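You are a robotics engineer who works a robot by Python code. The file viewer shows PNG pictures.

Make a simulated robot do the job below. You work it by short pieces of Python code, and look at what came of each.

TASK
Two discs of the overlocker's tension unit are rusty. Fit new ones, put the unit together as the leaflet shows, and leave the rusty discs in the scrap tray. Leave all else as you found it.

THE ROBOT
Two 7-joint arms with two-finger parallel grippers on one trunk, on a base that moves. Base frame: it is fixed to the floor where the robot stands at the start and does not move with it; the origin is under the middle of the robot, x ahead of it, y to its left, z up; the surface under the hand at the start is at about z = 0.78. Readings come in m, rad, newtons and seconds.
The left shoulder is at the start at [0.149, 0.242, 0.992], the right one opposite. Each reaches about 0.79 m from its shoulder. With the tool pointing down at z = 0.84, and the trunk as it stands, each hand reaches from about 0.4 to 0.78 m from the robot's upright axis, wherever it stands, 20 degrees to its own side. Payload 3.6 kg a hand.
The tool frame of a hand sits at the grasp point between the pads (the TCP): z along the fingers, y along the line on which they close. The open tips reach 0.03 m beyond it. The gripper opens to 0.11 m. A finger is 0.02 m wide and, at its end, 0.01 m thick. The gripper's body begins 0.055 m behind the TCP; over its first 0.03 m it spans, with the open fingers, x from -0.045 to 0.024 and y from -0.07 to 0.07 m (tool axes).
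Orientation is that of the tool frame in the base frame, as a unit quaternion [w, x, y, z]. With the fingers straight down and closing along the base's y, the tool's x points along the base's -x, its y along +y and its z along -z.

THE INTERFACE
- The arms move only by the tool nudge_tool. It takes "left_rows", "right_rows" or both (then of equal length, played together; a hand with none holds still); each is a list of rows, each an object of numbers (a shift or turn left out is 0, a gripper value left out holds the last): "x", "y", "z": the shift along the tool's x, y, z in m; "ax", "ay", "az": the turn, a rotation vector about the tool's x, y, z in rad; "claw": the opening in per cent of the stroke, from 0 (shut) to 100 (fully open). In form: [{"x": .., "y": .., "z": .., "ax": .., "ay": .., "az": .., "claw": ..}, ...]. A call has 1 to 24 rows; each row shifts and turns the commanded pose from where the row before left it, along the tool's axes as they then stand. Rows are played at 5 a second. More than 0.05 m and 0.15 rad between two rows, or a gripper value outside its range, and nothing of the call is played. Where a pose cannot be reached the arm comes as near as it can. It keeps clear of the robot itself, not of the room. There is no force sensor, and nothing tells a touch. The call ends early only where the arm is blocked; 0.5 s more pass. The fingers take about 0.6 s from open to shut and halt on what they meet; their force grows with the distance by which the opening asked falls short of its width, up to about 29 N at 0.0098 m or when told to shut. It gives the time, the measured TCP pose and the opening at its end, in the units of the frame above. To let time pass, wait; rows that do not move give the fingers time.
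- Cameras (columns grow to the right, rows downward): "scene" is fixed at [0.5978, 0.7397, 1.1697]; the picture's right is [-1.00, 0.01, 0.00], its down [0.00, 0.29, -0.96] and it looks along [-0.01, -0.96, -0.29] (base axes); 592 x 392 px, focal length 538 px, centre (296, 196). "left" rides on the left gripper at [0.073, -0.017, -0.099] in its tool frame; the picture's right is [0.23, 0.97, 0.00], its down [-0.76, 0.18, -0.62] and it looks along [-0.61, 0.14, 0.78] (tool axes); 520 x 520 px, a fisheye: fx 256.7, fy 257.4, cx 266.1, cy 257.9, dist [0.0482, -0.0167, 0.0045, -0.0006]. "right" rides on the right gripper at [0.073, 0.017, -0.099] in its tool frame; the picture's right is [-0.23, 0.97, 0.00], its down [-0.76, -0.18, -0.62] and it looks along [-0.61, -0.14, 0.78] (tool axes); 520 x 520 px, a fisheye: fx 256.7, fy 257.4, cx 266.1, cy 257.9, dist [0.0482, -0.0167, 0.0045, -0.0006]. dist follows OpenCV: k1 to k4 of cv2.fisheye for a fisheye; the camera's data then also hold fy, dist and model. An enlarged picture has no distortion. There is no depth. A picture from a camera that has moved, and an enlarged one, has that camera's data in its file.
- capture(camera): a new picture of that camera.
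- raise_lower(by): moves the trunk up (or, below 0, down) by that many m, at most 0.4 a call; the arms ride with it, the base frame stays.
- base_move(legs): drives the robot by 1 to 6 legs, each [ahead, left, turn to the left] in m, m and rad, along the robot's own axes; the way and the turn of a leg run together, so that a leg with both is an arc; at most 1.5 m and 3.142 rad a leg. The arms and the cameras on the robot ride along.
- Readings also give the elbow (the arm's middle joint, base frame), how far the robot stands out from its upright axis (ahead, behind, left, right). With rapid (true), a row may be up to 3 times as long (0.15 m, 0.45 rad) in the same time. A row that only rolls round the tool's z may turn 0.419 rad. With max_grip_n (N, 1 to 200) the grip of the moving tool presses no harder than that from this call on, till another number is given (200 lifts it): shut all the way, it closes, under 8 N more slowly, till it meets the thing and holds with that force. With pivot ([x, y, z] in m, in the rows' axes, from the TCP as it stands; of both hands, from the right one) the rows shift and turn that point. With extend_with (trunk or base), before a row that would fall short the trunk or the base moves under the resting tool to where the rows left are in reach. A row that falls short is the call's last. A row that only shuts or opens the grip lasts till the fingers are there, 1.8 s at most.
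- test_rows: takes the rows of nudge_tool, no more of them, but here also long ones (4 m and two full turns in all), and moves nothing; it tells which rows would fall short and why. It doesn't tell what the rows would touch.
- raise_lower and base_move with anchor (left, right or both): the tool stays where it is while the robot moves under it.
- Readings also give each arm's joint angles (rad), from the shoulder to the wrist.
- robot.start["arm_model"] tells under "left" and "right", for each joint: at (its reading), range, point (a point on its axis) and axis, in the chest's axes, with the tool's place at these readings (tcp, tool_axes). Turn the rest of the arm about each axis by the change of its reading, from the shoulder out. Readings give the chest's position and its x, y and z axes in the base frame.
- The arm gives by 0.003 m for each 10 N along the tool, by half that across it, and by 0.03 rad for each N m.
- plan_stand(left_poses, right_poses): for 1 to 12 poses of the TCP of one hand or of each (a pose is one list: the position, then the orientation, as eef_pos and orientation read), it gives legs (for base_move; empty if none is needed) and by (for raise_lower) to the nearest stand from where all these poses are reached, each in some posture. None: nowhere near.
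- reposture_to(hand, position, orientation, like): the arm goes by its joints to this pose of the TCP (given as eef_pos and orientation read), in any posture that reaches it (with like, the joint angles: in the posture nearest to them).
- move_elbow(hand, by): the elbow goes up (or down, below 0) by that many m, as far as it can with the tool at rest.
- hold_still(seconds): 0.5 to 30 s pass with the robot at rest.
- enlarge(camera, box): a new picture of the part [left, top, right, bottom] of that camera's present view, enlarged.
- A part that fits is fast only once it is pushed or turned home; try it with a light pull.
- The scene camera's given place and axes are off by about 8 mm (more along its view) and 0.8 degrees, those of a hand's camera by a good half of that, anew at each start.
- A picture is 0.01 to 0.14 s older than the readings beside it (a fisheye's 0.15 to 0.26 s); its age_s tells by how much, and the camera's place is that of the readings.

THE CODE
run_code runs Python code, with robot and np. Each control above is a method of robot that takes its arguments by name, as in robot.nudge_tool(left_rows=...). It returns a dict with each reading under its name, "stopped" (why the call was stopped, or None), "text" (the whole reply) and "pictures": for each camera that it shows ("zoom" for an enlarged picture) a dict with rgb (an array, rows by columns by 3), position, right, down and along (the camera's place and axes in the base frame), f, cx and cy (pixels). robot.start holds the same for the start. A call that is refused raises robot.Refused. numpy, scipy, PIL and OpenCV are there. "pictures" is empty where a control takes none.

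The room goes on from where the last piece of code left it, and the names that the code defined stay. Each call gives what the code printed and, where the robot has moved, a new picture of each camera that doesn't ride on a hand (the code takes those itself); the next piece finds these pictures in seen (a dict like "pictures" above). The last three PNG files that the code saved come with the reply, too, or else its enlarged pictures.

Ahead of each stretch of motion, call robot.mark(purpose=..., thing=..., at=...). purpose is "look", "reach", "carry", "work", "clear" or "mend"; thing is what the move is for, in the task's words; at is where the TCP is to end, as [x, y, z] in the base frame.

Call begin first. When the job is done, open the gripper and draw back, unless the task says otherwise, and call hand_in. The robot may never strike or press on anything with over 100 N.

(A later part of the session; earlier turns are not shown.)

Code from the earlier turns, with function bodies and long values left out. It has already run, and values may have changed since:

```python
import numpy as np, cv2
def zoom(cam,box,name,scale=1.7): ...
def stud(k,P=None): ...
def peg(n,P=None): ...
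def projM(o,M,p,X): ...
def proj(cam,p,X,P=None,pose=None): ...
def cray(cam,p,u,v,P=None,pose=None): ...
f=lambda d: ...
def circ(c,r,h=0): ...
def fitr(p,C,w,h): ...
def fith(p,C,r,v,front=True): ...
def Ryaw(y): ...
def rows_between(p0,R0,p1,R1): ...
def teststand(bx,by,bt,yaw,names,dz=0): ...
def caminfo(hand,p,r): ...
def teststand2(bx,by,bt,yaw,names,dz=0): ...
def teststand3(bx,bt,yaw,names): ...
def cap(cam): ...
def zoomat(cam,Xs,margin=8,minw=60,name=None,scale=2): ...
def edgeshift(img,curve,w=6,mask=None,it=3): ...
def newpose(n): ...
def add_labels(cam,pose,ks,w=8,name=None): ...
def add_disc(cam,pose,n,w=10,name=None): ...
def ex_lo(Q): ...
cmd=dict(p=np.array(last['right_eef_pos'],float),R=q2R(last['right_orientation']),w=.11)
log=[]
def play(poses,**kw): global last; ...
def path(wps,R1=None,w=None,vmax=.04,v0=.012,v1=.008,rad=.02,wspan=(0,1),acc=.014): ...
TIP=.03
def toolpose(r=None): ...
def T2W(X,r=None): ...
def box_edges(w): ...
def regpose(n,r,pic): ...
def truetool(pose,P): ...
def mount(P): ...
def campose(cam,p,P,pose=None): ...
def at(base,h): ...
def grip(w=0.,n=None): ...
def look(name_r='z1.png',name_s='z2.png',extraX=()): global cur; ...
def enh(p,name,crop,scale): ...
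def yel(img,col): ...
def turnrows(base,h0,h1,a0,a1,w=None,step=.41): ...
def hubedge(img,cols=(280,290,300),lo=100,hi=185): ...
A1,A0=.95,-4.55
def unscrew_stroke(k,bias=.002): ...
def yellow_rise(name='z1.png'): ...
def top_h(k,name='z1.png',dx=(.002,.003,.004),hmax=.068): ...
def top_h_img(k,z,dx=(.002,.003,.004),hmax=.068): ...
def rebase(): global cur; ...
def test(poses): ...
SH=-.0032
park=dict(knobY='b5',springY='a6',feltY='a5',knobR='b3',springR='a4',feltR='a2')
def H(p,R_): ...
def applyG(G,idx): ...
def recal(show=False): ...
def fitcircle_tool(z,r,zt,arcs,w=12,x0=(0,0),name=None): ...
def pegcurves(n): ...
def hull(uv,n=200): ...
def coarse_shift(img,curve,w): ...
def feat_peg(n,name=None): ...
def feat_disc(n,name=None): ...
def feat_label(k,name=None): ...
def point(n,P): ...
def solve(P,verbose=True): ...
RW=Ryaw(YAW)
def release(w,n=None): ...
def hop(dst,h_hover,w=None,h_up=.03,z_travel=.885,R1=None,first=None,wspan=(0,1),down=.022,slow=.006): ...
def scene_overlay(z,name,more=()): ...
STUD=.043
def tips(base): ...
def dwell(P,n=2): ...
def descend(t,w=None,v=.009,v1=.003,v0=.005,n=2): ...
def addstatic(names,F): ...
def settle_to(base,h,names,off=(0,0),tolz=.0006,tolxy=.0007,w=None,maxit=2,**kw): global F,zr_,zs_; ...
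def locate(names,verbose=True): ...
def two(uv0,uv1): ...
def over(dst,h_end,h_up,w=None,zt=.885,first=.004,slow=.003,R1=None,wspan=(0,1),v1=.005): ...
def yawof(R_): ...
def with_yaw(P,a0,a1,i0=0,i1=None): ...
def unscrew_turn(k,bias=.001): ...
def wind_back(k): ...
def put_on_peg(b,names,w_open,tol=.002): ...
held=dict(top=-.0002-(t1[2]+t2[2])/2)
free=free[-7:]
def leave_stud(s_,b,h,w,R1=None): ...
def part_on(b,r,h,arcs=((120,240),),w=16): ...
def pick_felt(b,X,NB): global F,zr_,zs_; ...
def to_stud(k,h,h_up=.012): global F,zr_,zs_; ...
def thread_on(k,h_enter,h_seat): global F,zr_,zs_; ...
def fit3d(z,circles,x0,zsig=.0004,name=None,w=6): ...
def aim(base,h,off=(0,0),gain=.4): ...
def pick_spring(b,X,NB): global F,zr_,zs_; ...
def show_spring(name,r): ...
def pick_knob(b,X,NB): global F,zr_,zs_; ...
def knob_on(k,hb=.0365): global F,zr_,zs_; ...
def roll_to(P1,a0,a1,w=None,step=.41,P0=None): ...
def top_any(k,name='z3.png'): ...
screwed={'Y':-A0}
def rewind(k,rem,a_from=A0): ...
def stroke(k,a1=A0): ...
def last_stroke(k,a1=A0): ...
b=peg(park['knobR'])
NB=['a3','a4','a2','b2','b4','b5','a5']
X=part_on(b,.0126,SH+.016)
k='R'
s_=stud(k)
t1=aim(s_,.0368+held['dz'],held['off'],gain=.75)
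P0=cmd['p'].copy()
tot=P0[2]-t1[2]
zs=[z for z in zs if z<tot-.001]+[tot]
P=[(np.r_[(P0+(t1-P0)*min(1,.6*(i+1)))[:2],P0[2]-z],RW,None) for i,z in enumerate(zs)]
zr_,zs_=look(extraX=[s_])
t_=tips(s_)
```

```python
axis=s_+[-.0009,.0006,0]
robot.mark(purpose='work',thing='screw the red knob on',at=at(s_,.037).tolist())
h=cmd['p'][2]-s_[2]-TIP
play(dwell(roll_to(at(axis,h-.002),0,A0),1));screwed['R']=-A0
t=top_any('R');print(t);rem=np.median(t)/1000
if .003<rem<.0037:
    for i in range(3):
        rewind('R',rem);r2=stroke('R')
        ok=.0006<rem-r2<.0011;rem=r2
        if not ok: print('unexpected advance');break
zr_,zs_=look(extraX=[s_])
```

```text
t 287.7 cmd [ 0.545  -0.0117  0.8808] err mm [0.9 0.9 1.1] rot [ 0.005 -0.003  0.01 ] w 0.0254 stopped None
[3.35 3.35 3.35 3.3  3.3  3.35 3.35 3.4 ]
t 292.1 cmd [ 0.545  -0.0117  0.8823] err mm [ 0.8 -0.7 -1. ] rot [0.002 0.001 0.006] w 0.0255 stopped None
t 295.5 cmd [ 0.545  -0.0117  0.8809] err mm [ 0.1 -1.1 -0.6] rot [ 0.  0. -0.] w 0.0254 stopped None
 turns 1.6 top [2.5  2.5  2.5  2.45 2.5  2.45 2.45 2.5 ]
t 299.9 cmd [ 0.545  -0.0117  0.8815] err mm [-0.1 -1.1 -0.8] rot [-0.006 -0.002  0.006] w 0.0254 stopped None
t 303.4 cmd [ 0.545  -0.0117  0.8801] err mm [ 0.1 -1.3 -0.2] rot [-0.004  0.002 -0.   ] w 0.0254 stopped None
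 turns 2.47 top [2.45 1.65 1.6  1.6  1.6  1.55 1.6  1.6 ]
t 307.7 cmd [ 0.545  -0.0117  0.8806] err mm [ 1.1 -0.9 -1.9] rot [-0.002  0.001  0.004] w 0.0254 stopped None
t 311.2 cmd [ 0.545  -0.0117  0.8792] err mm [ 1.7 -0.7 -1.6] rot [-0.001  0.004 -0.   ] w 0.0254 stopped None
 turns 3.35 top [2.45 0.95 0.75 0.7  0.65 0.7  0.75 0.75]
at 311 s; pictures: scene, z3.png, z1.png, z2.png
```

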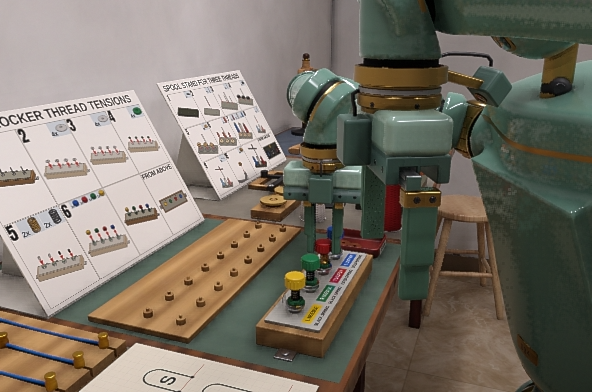

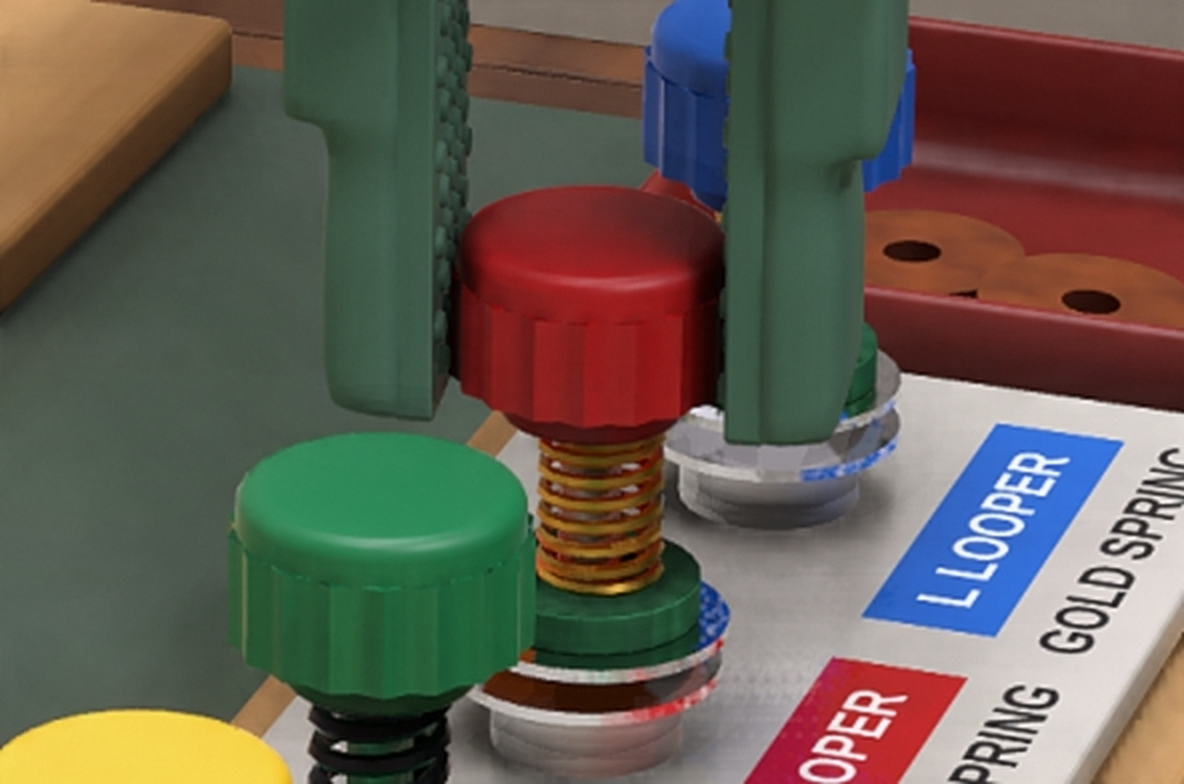

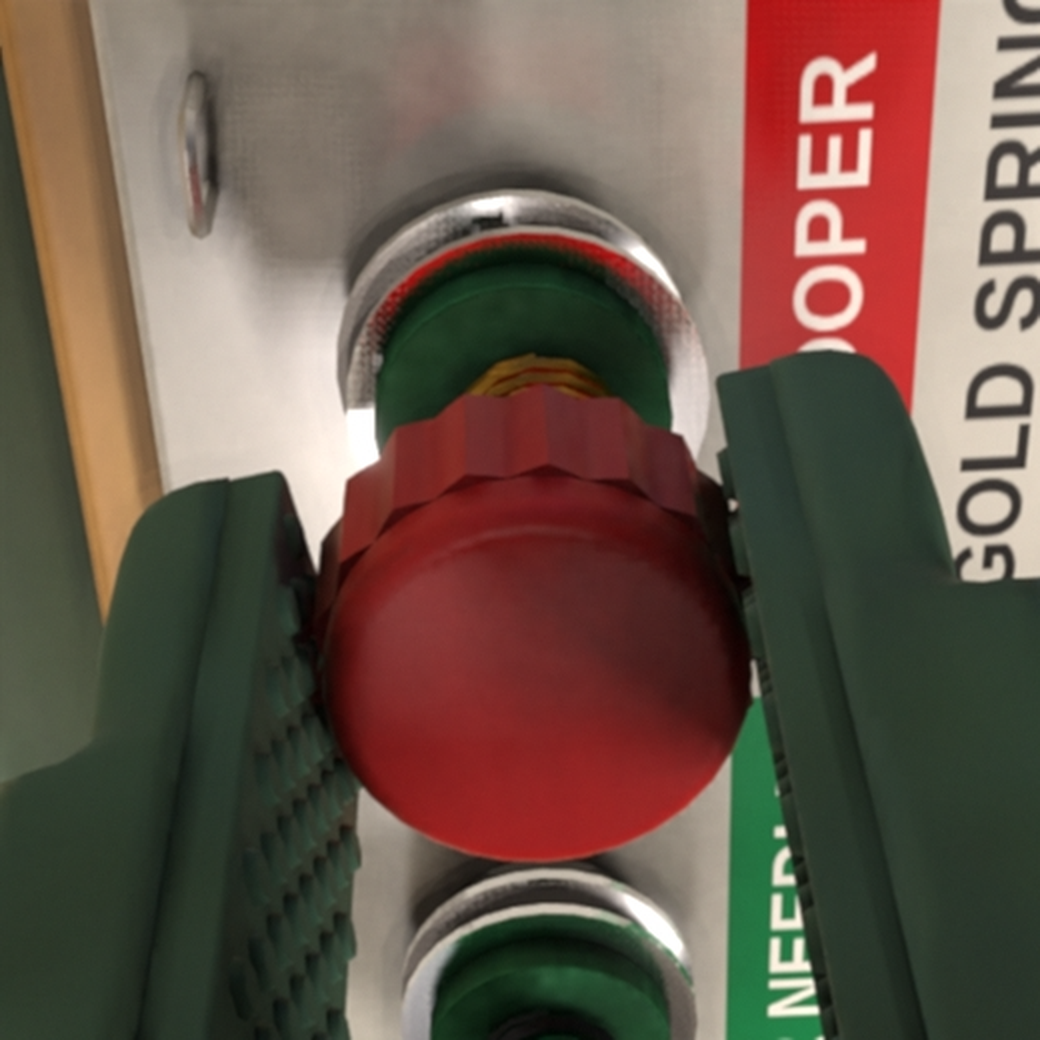

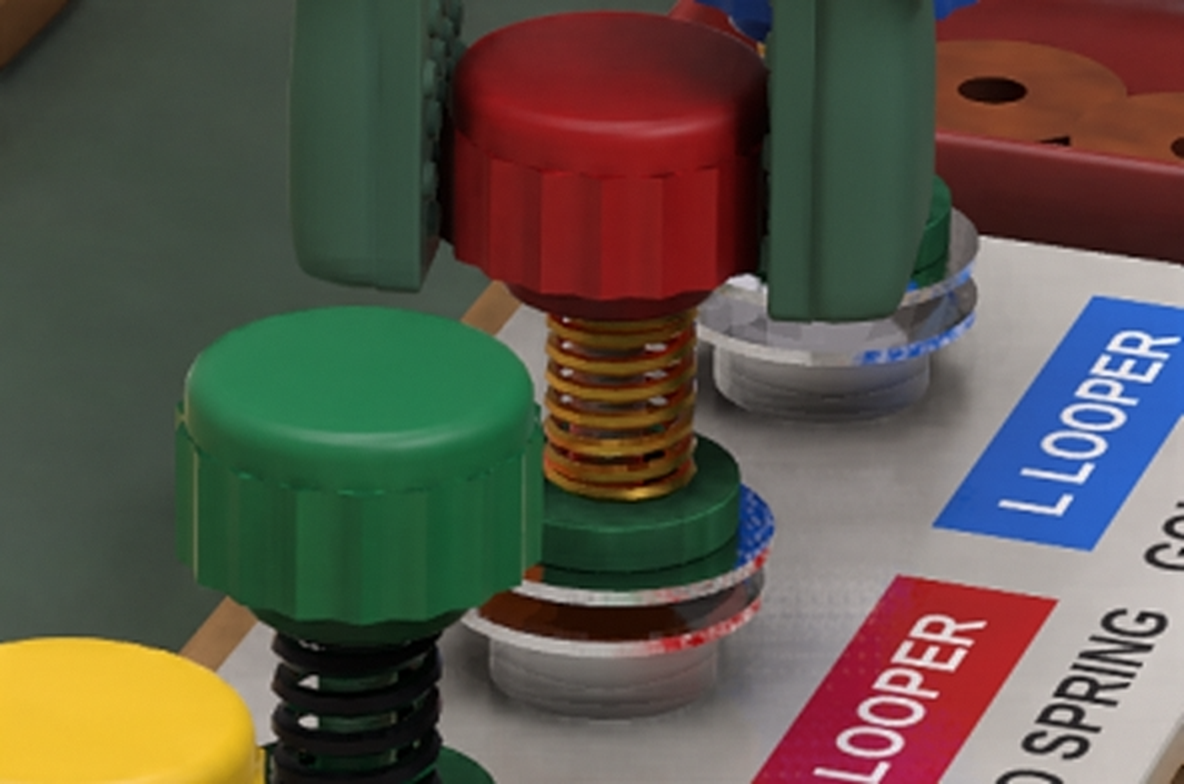

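```python
rewind('R',rem)
last_stroke('R')
t=top_any('R','z2.png');print(t)
assert np.median(t)<.25
robot.mark(purpose='work',thing='light pull on the red knob',at=(cmd['p']+[0,0,.003]).tolist())
P0=cmd['p'].copy()
play(dwell([(P0+[0,0,.0015],cmd['R'],None),(P0+[0,0,.003],cmd['R'],None)],1))
print(top_any('R'))
```

```text
t 315.5 cmd [ 0.545  -0.0117  0.8797] err mm [ 1.4 -0.6 -1.8] rot [ 0.  0. -0.] w 0.0254 stopped None
t 319.3 cmd [ 0.545  -0.0117  0.8785] err mm [ 1.8 -0.5 -1.1] rot [-0.006  0.001  0.01 ] w 0.0254 stopped None
[2.45 0.95 0.   0.   0.05 0.   0.05 0.  ]
t 319.9 cmd [ 0.545  -0.0117  0.8815] err mm [ 1.8 -0.5 -4.1] rot [-0.005  0.003  0.007] w 0.0255 stopped None
[2.45 0.9  0.   0.   0.05 0.   0.05 0.05]
at 320 s; pictures: scene, z2.png, z3.png
```

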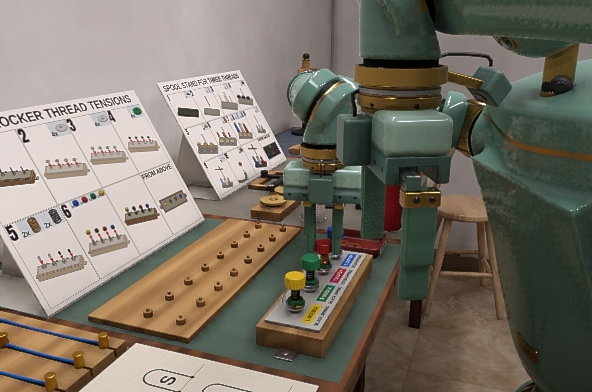

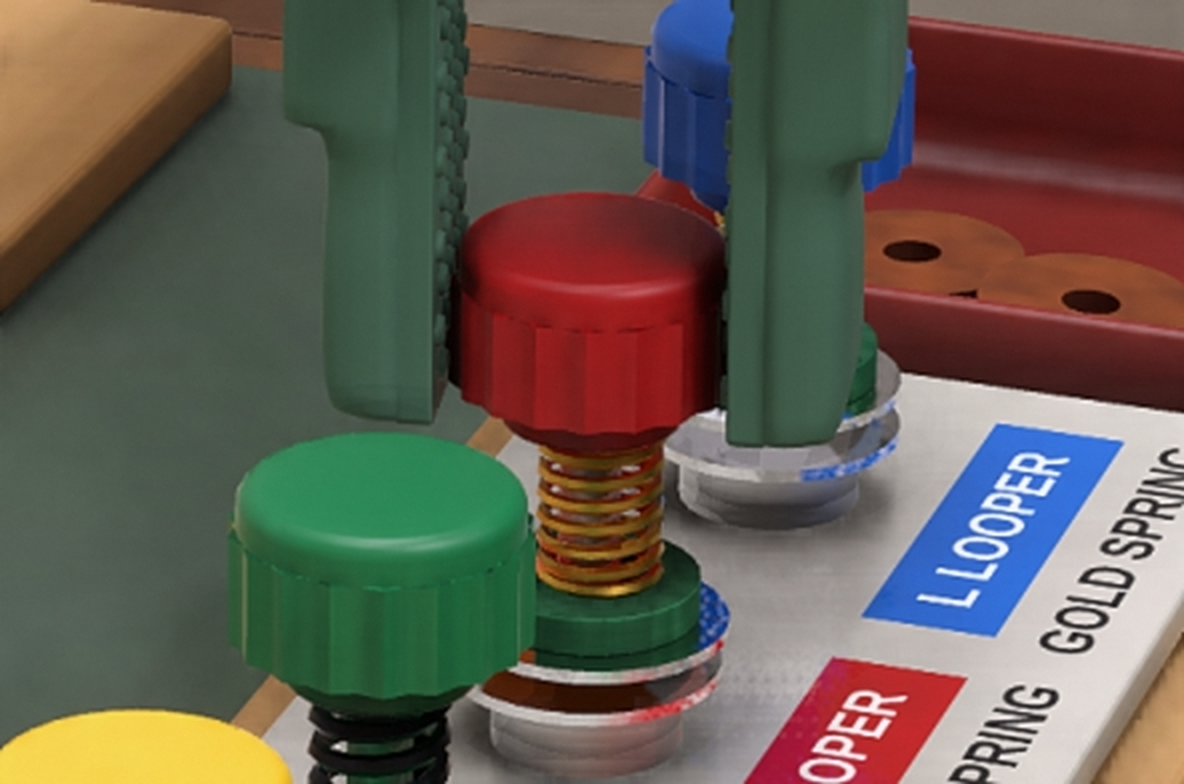

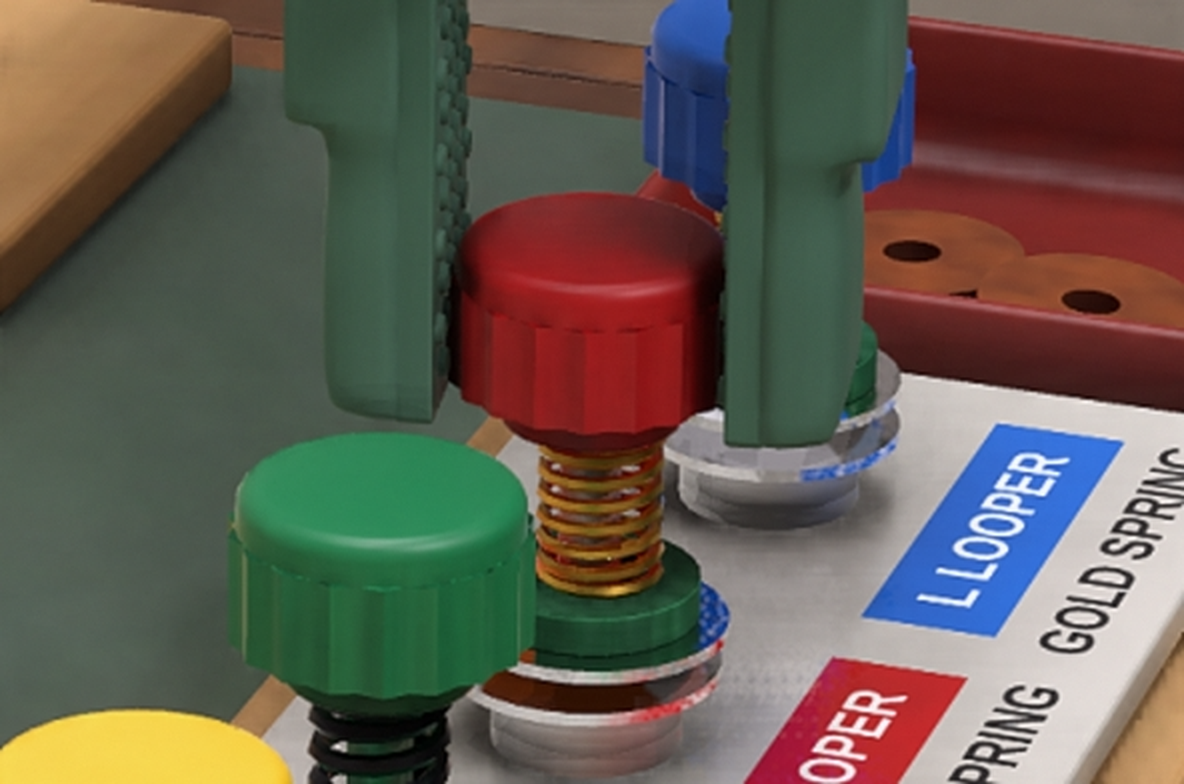

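```python
end=np.array([.535,-.075,1.01])
robot.mark(purpose='clear',thing='tension unit',at=end.tolist())
print(test([(cmd['p']+[0,0,.05],cmd['R']),(end,cmd['R'])]))
release(.037)
play(dwell(path([cmd['p']+[0,0,.06],end],cmd['R'],.11,v0=.007,v1=.008,acc=.009,rad=.03,wspan=(.25,.9))))
print(top_any('Y'),top_any('R'))
zoomat('scene',[stud('Y')+[.02,.03,-.01],stud('B')+[-.07,-.1,.06]],margin=6,name='z1.png')
zoomat('right',[stud('Y')+[0,0,.06],stud('Y')+[0,.03,0],stud('B')+[0,-.12,0],stud('B')+[0,0,.06]],margin=20,name='z2.png')
p=cap('right');from PIL import Image;Image.fromarray(p['rgb']).resize((1040,1040),Image.LANCZOS).save('z3.png')
```

```text
every row is in reach
t 320.6 cmd [ 0.545  -0.0117  0.8815] err mm [ 3.  -0.6 -2.1] rot [-0.004  0.002  0.003] w 0.0362 stopped None
t 322.6 cmd [ 0.535 -0.075  1.01 ] err mm [ 0.8  1.  -0.1] rot [0.002 0.004 0.004] w 0.1098 stopped None
[0.05 0.05 0.   0.   0.   0.   0.   0.05] [ 0.    0.   -0.05  0.    0.   -0.05 -0.05  0.  ]
at 323 s; pictures: scene, z1.png, z2.png, z3.png
```

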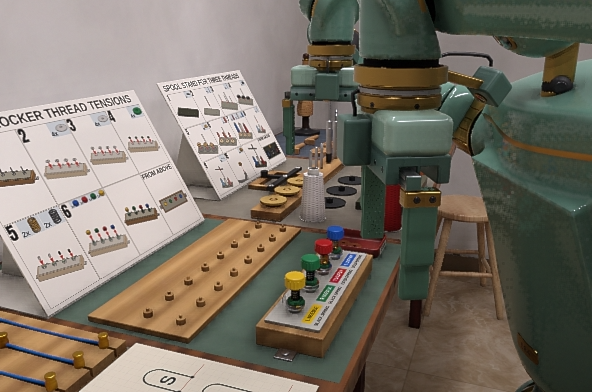

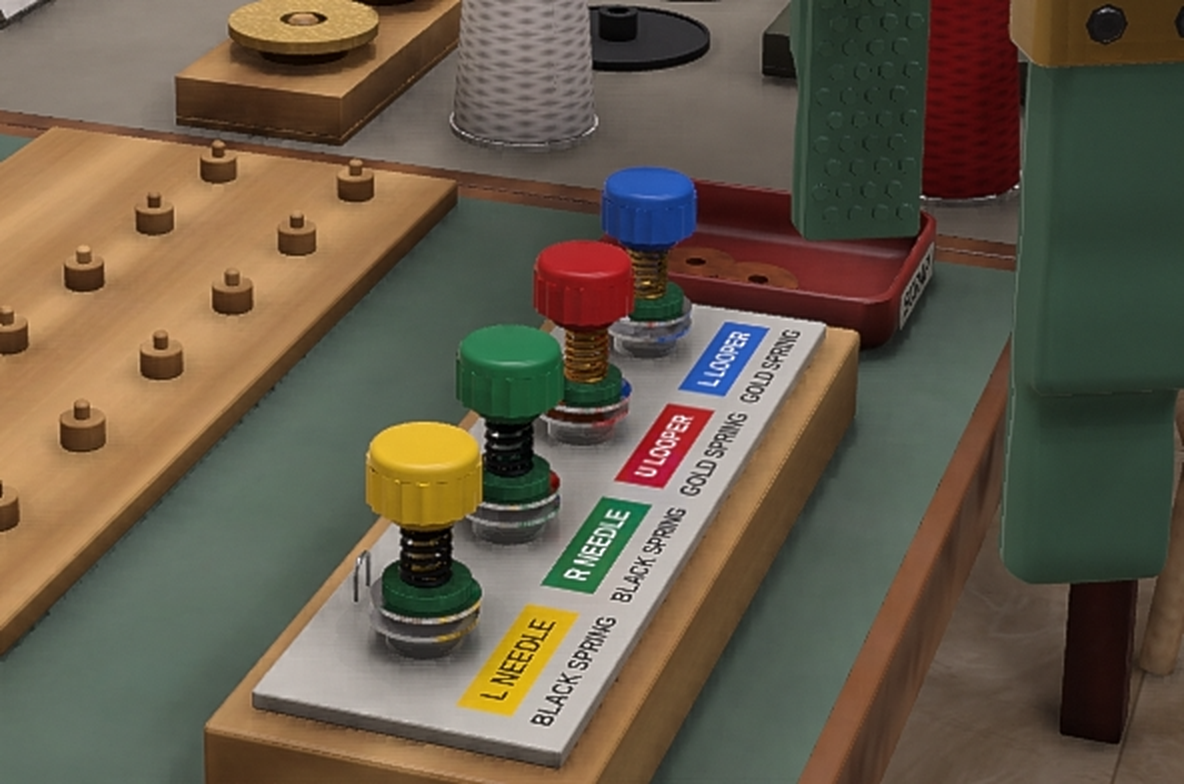

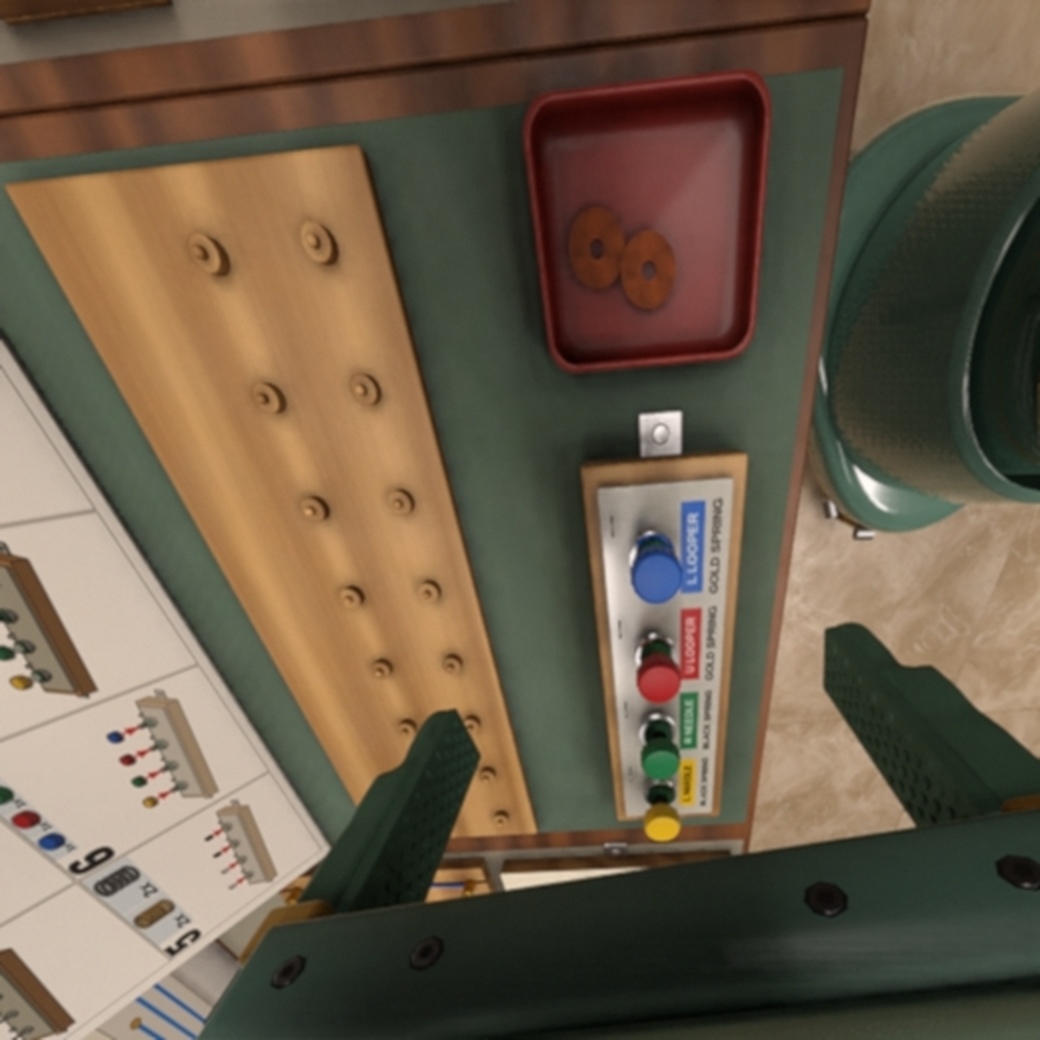

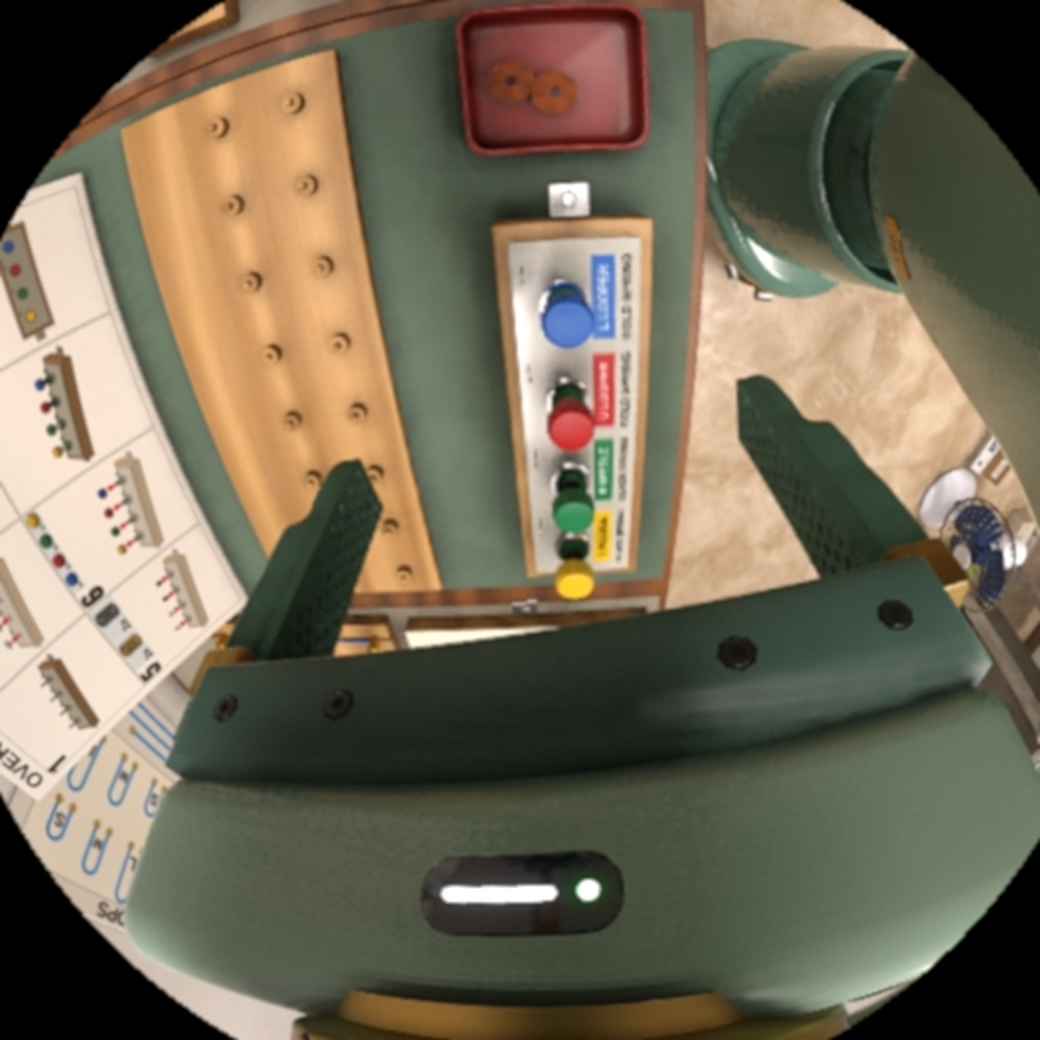

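```python
a=robot.start['pictures']['scene']['rgb'];bb=cap('scene')['rgb']
Image.fromarray(np.hstack([a,bb])).resize((1776,588),Image.LANCZOS).save('z1.png')
zoom('scene',[0,85,205,320],'z2.png')
zoomat('scene',[stud('Y')+[.015,.0,-.003],stud('B')+[-.015,0,.03]],margin=4,name='z3.png')
```

```text
at 323 s; pictures: z1.png, z2.png, z3.png
```

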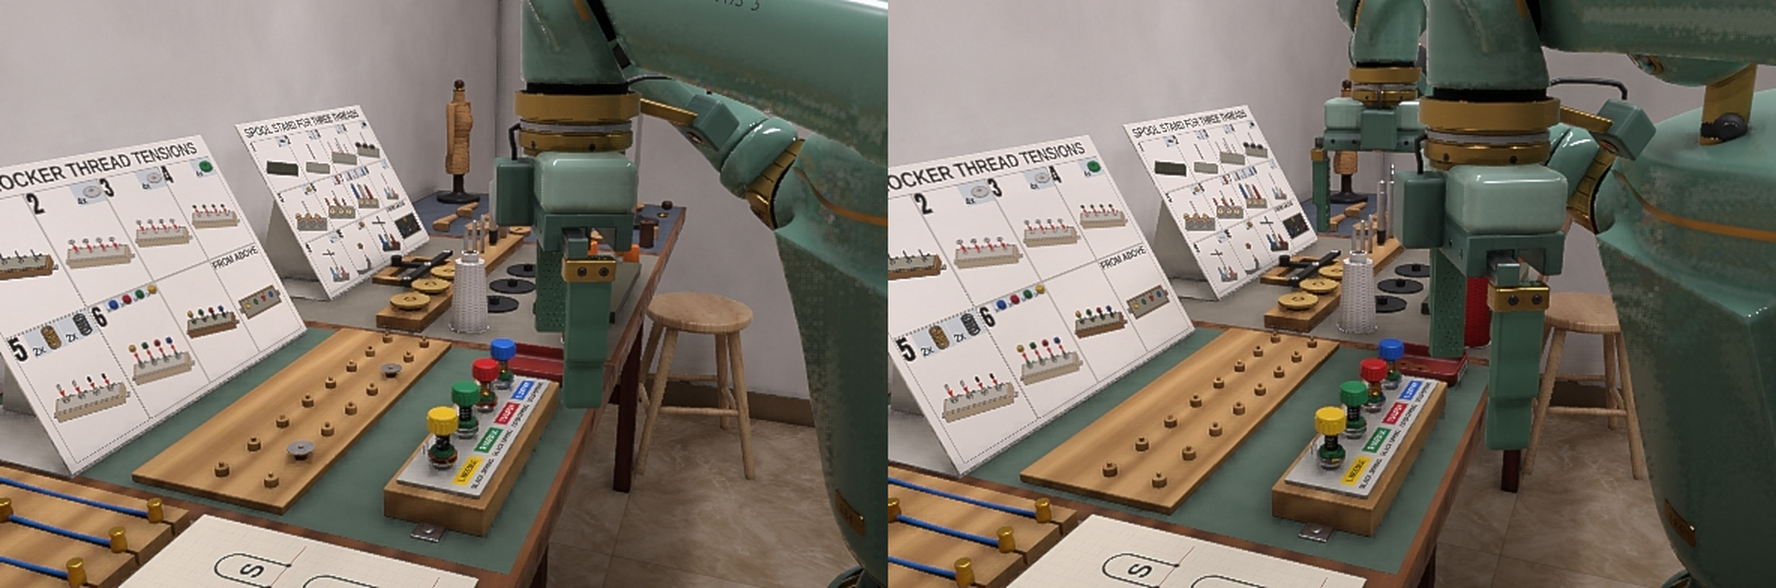

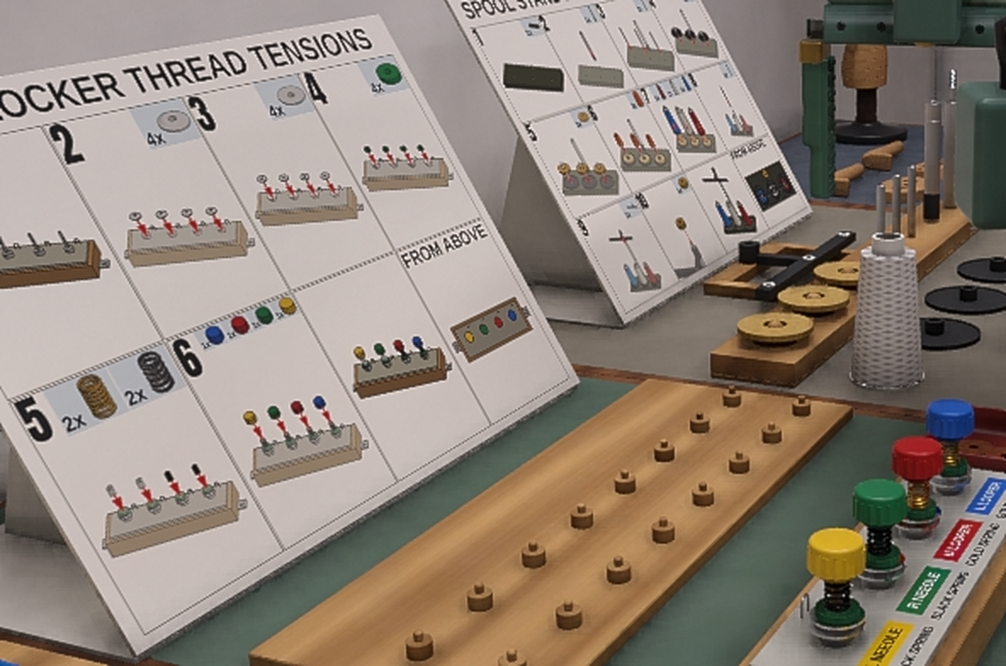

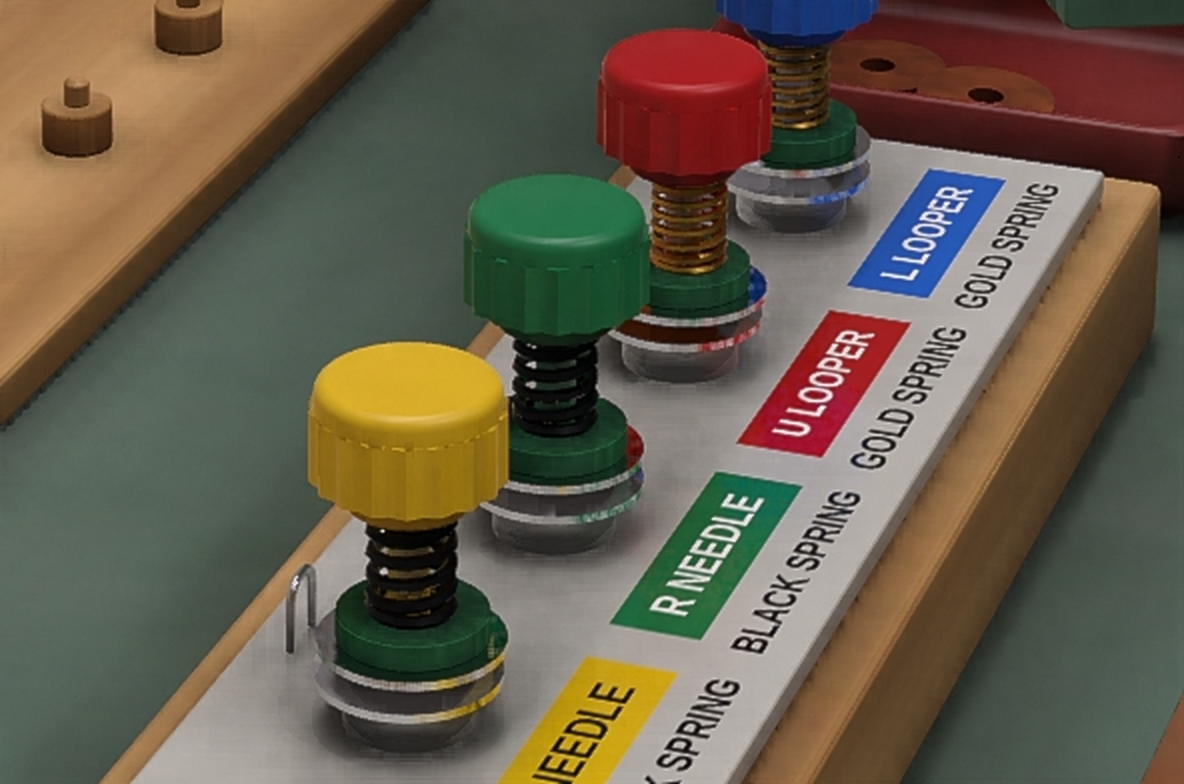

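```python
zoom('scene',[30,243,94,285],'z1.png')
zoom('scene',[118,198,170,232],'z2.png')
zoom('left',[0,0,520,520],'z3.png') if False else None
p=cap('left');Image.fromarray(p['rgb']).resize((1040,1040),Image.LANCZOS).save('z3.png')
```

```text
at 323 s; pictures: z1.png, z2.png, z3.png
```

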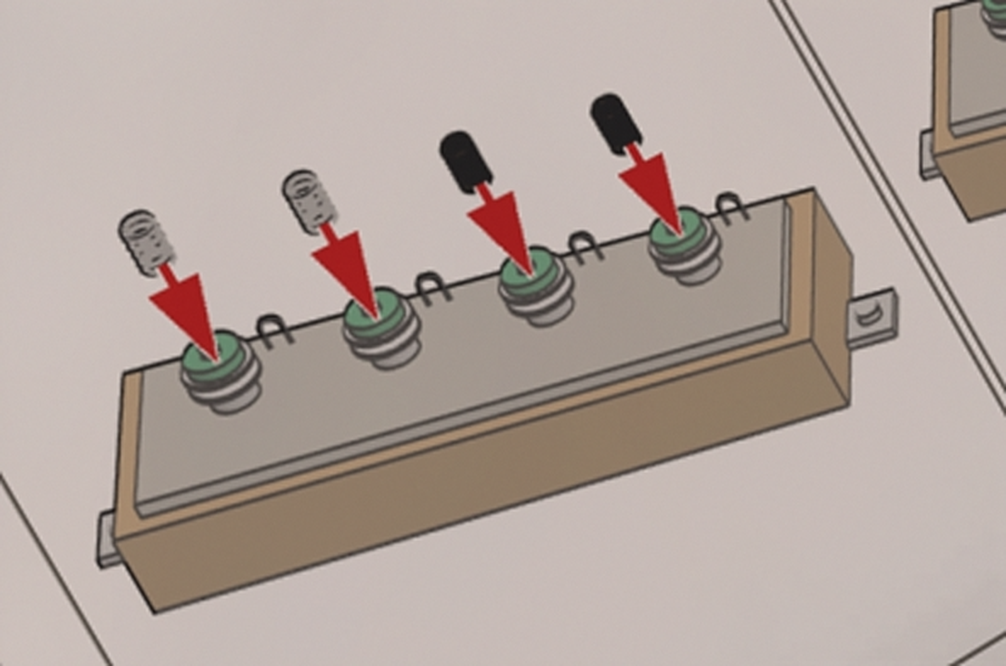

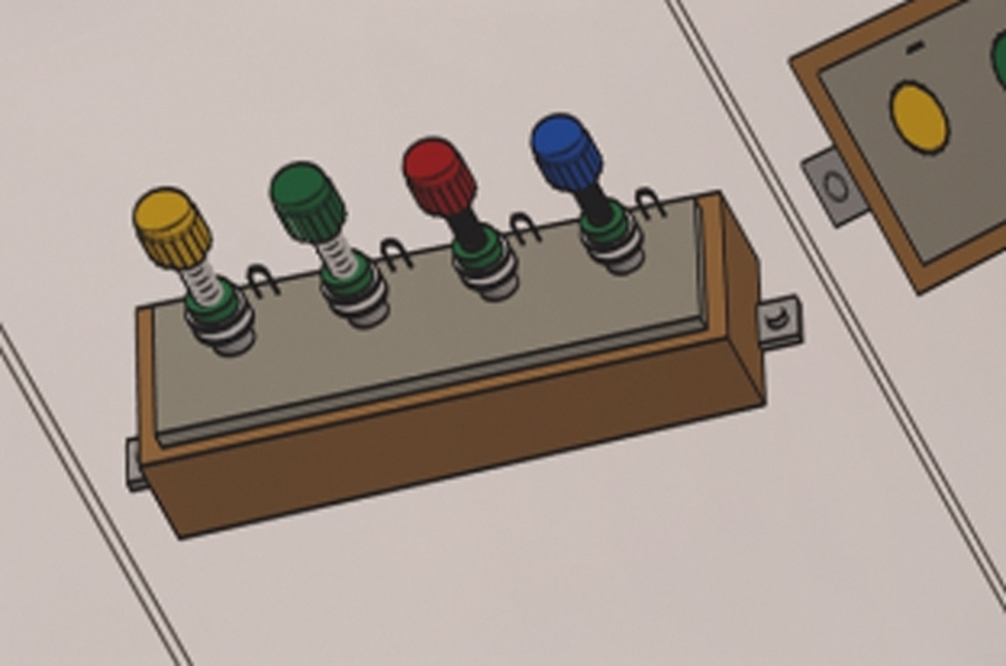

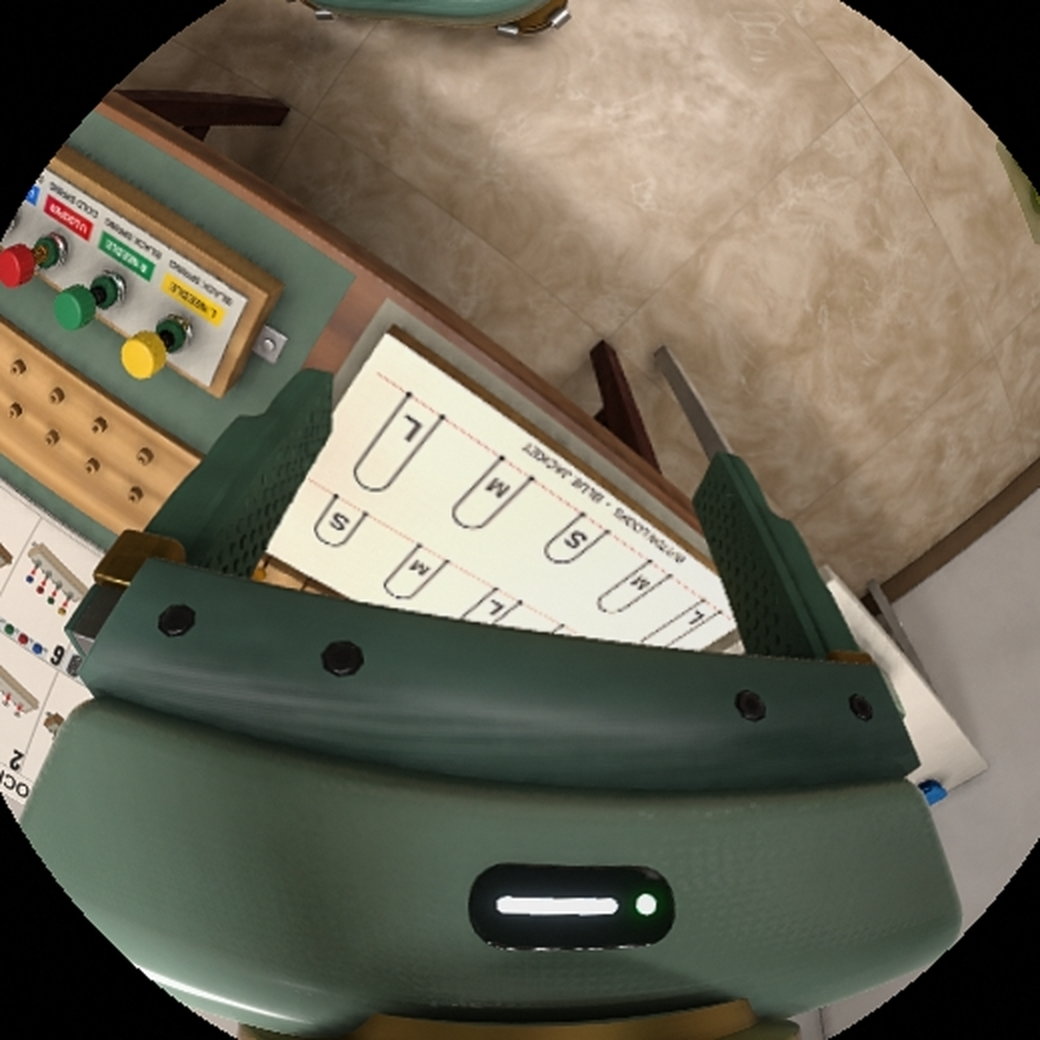

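```python
zoom('scene',[8,203,68,243],'z1.png')
```

```text
at 323 s; pictures: z1.png
```

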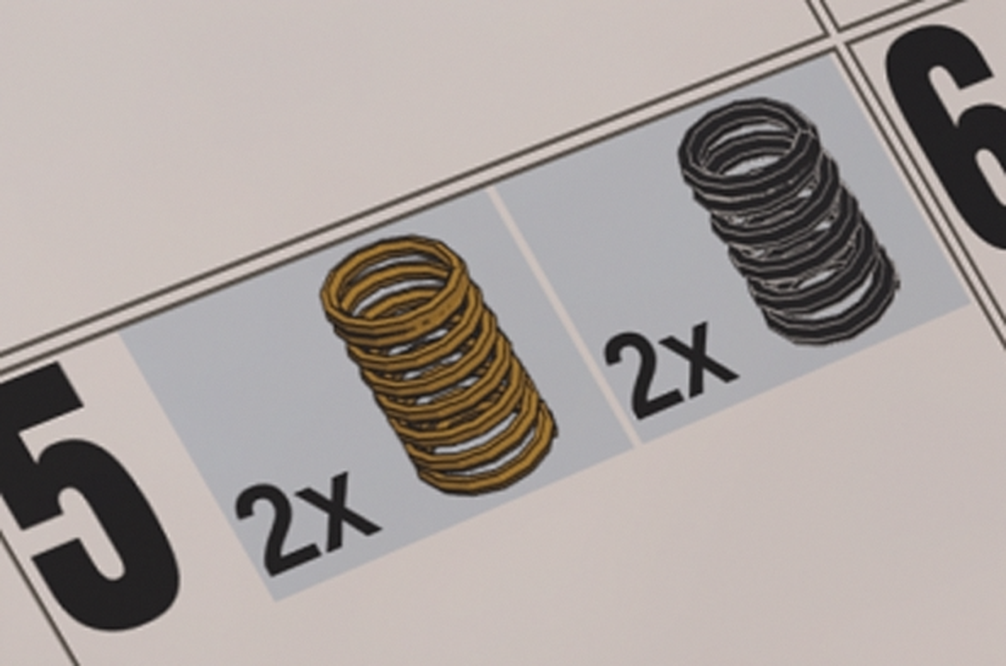

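Request:
hand_in()

```text
Handed in.
```

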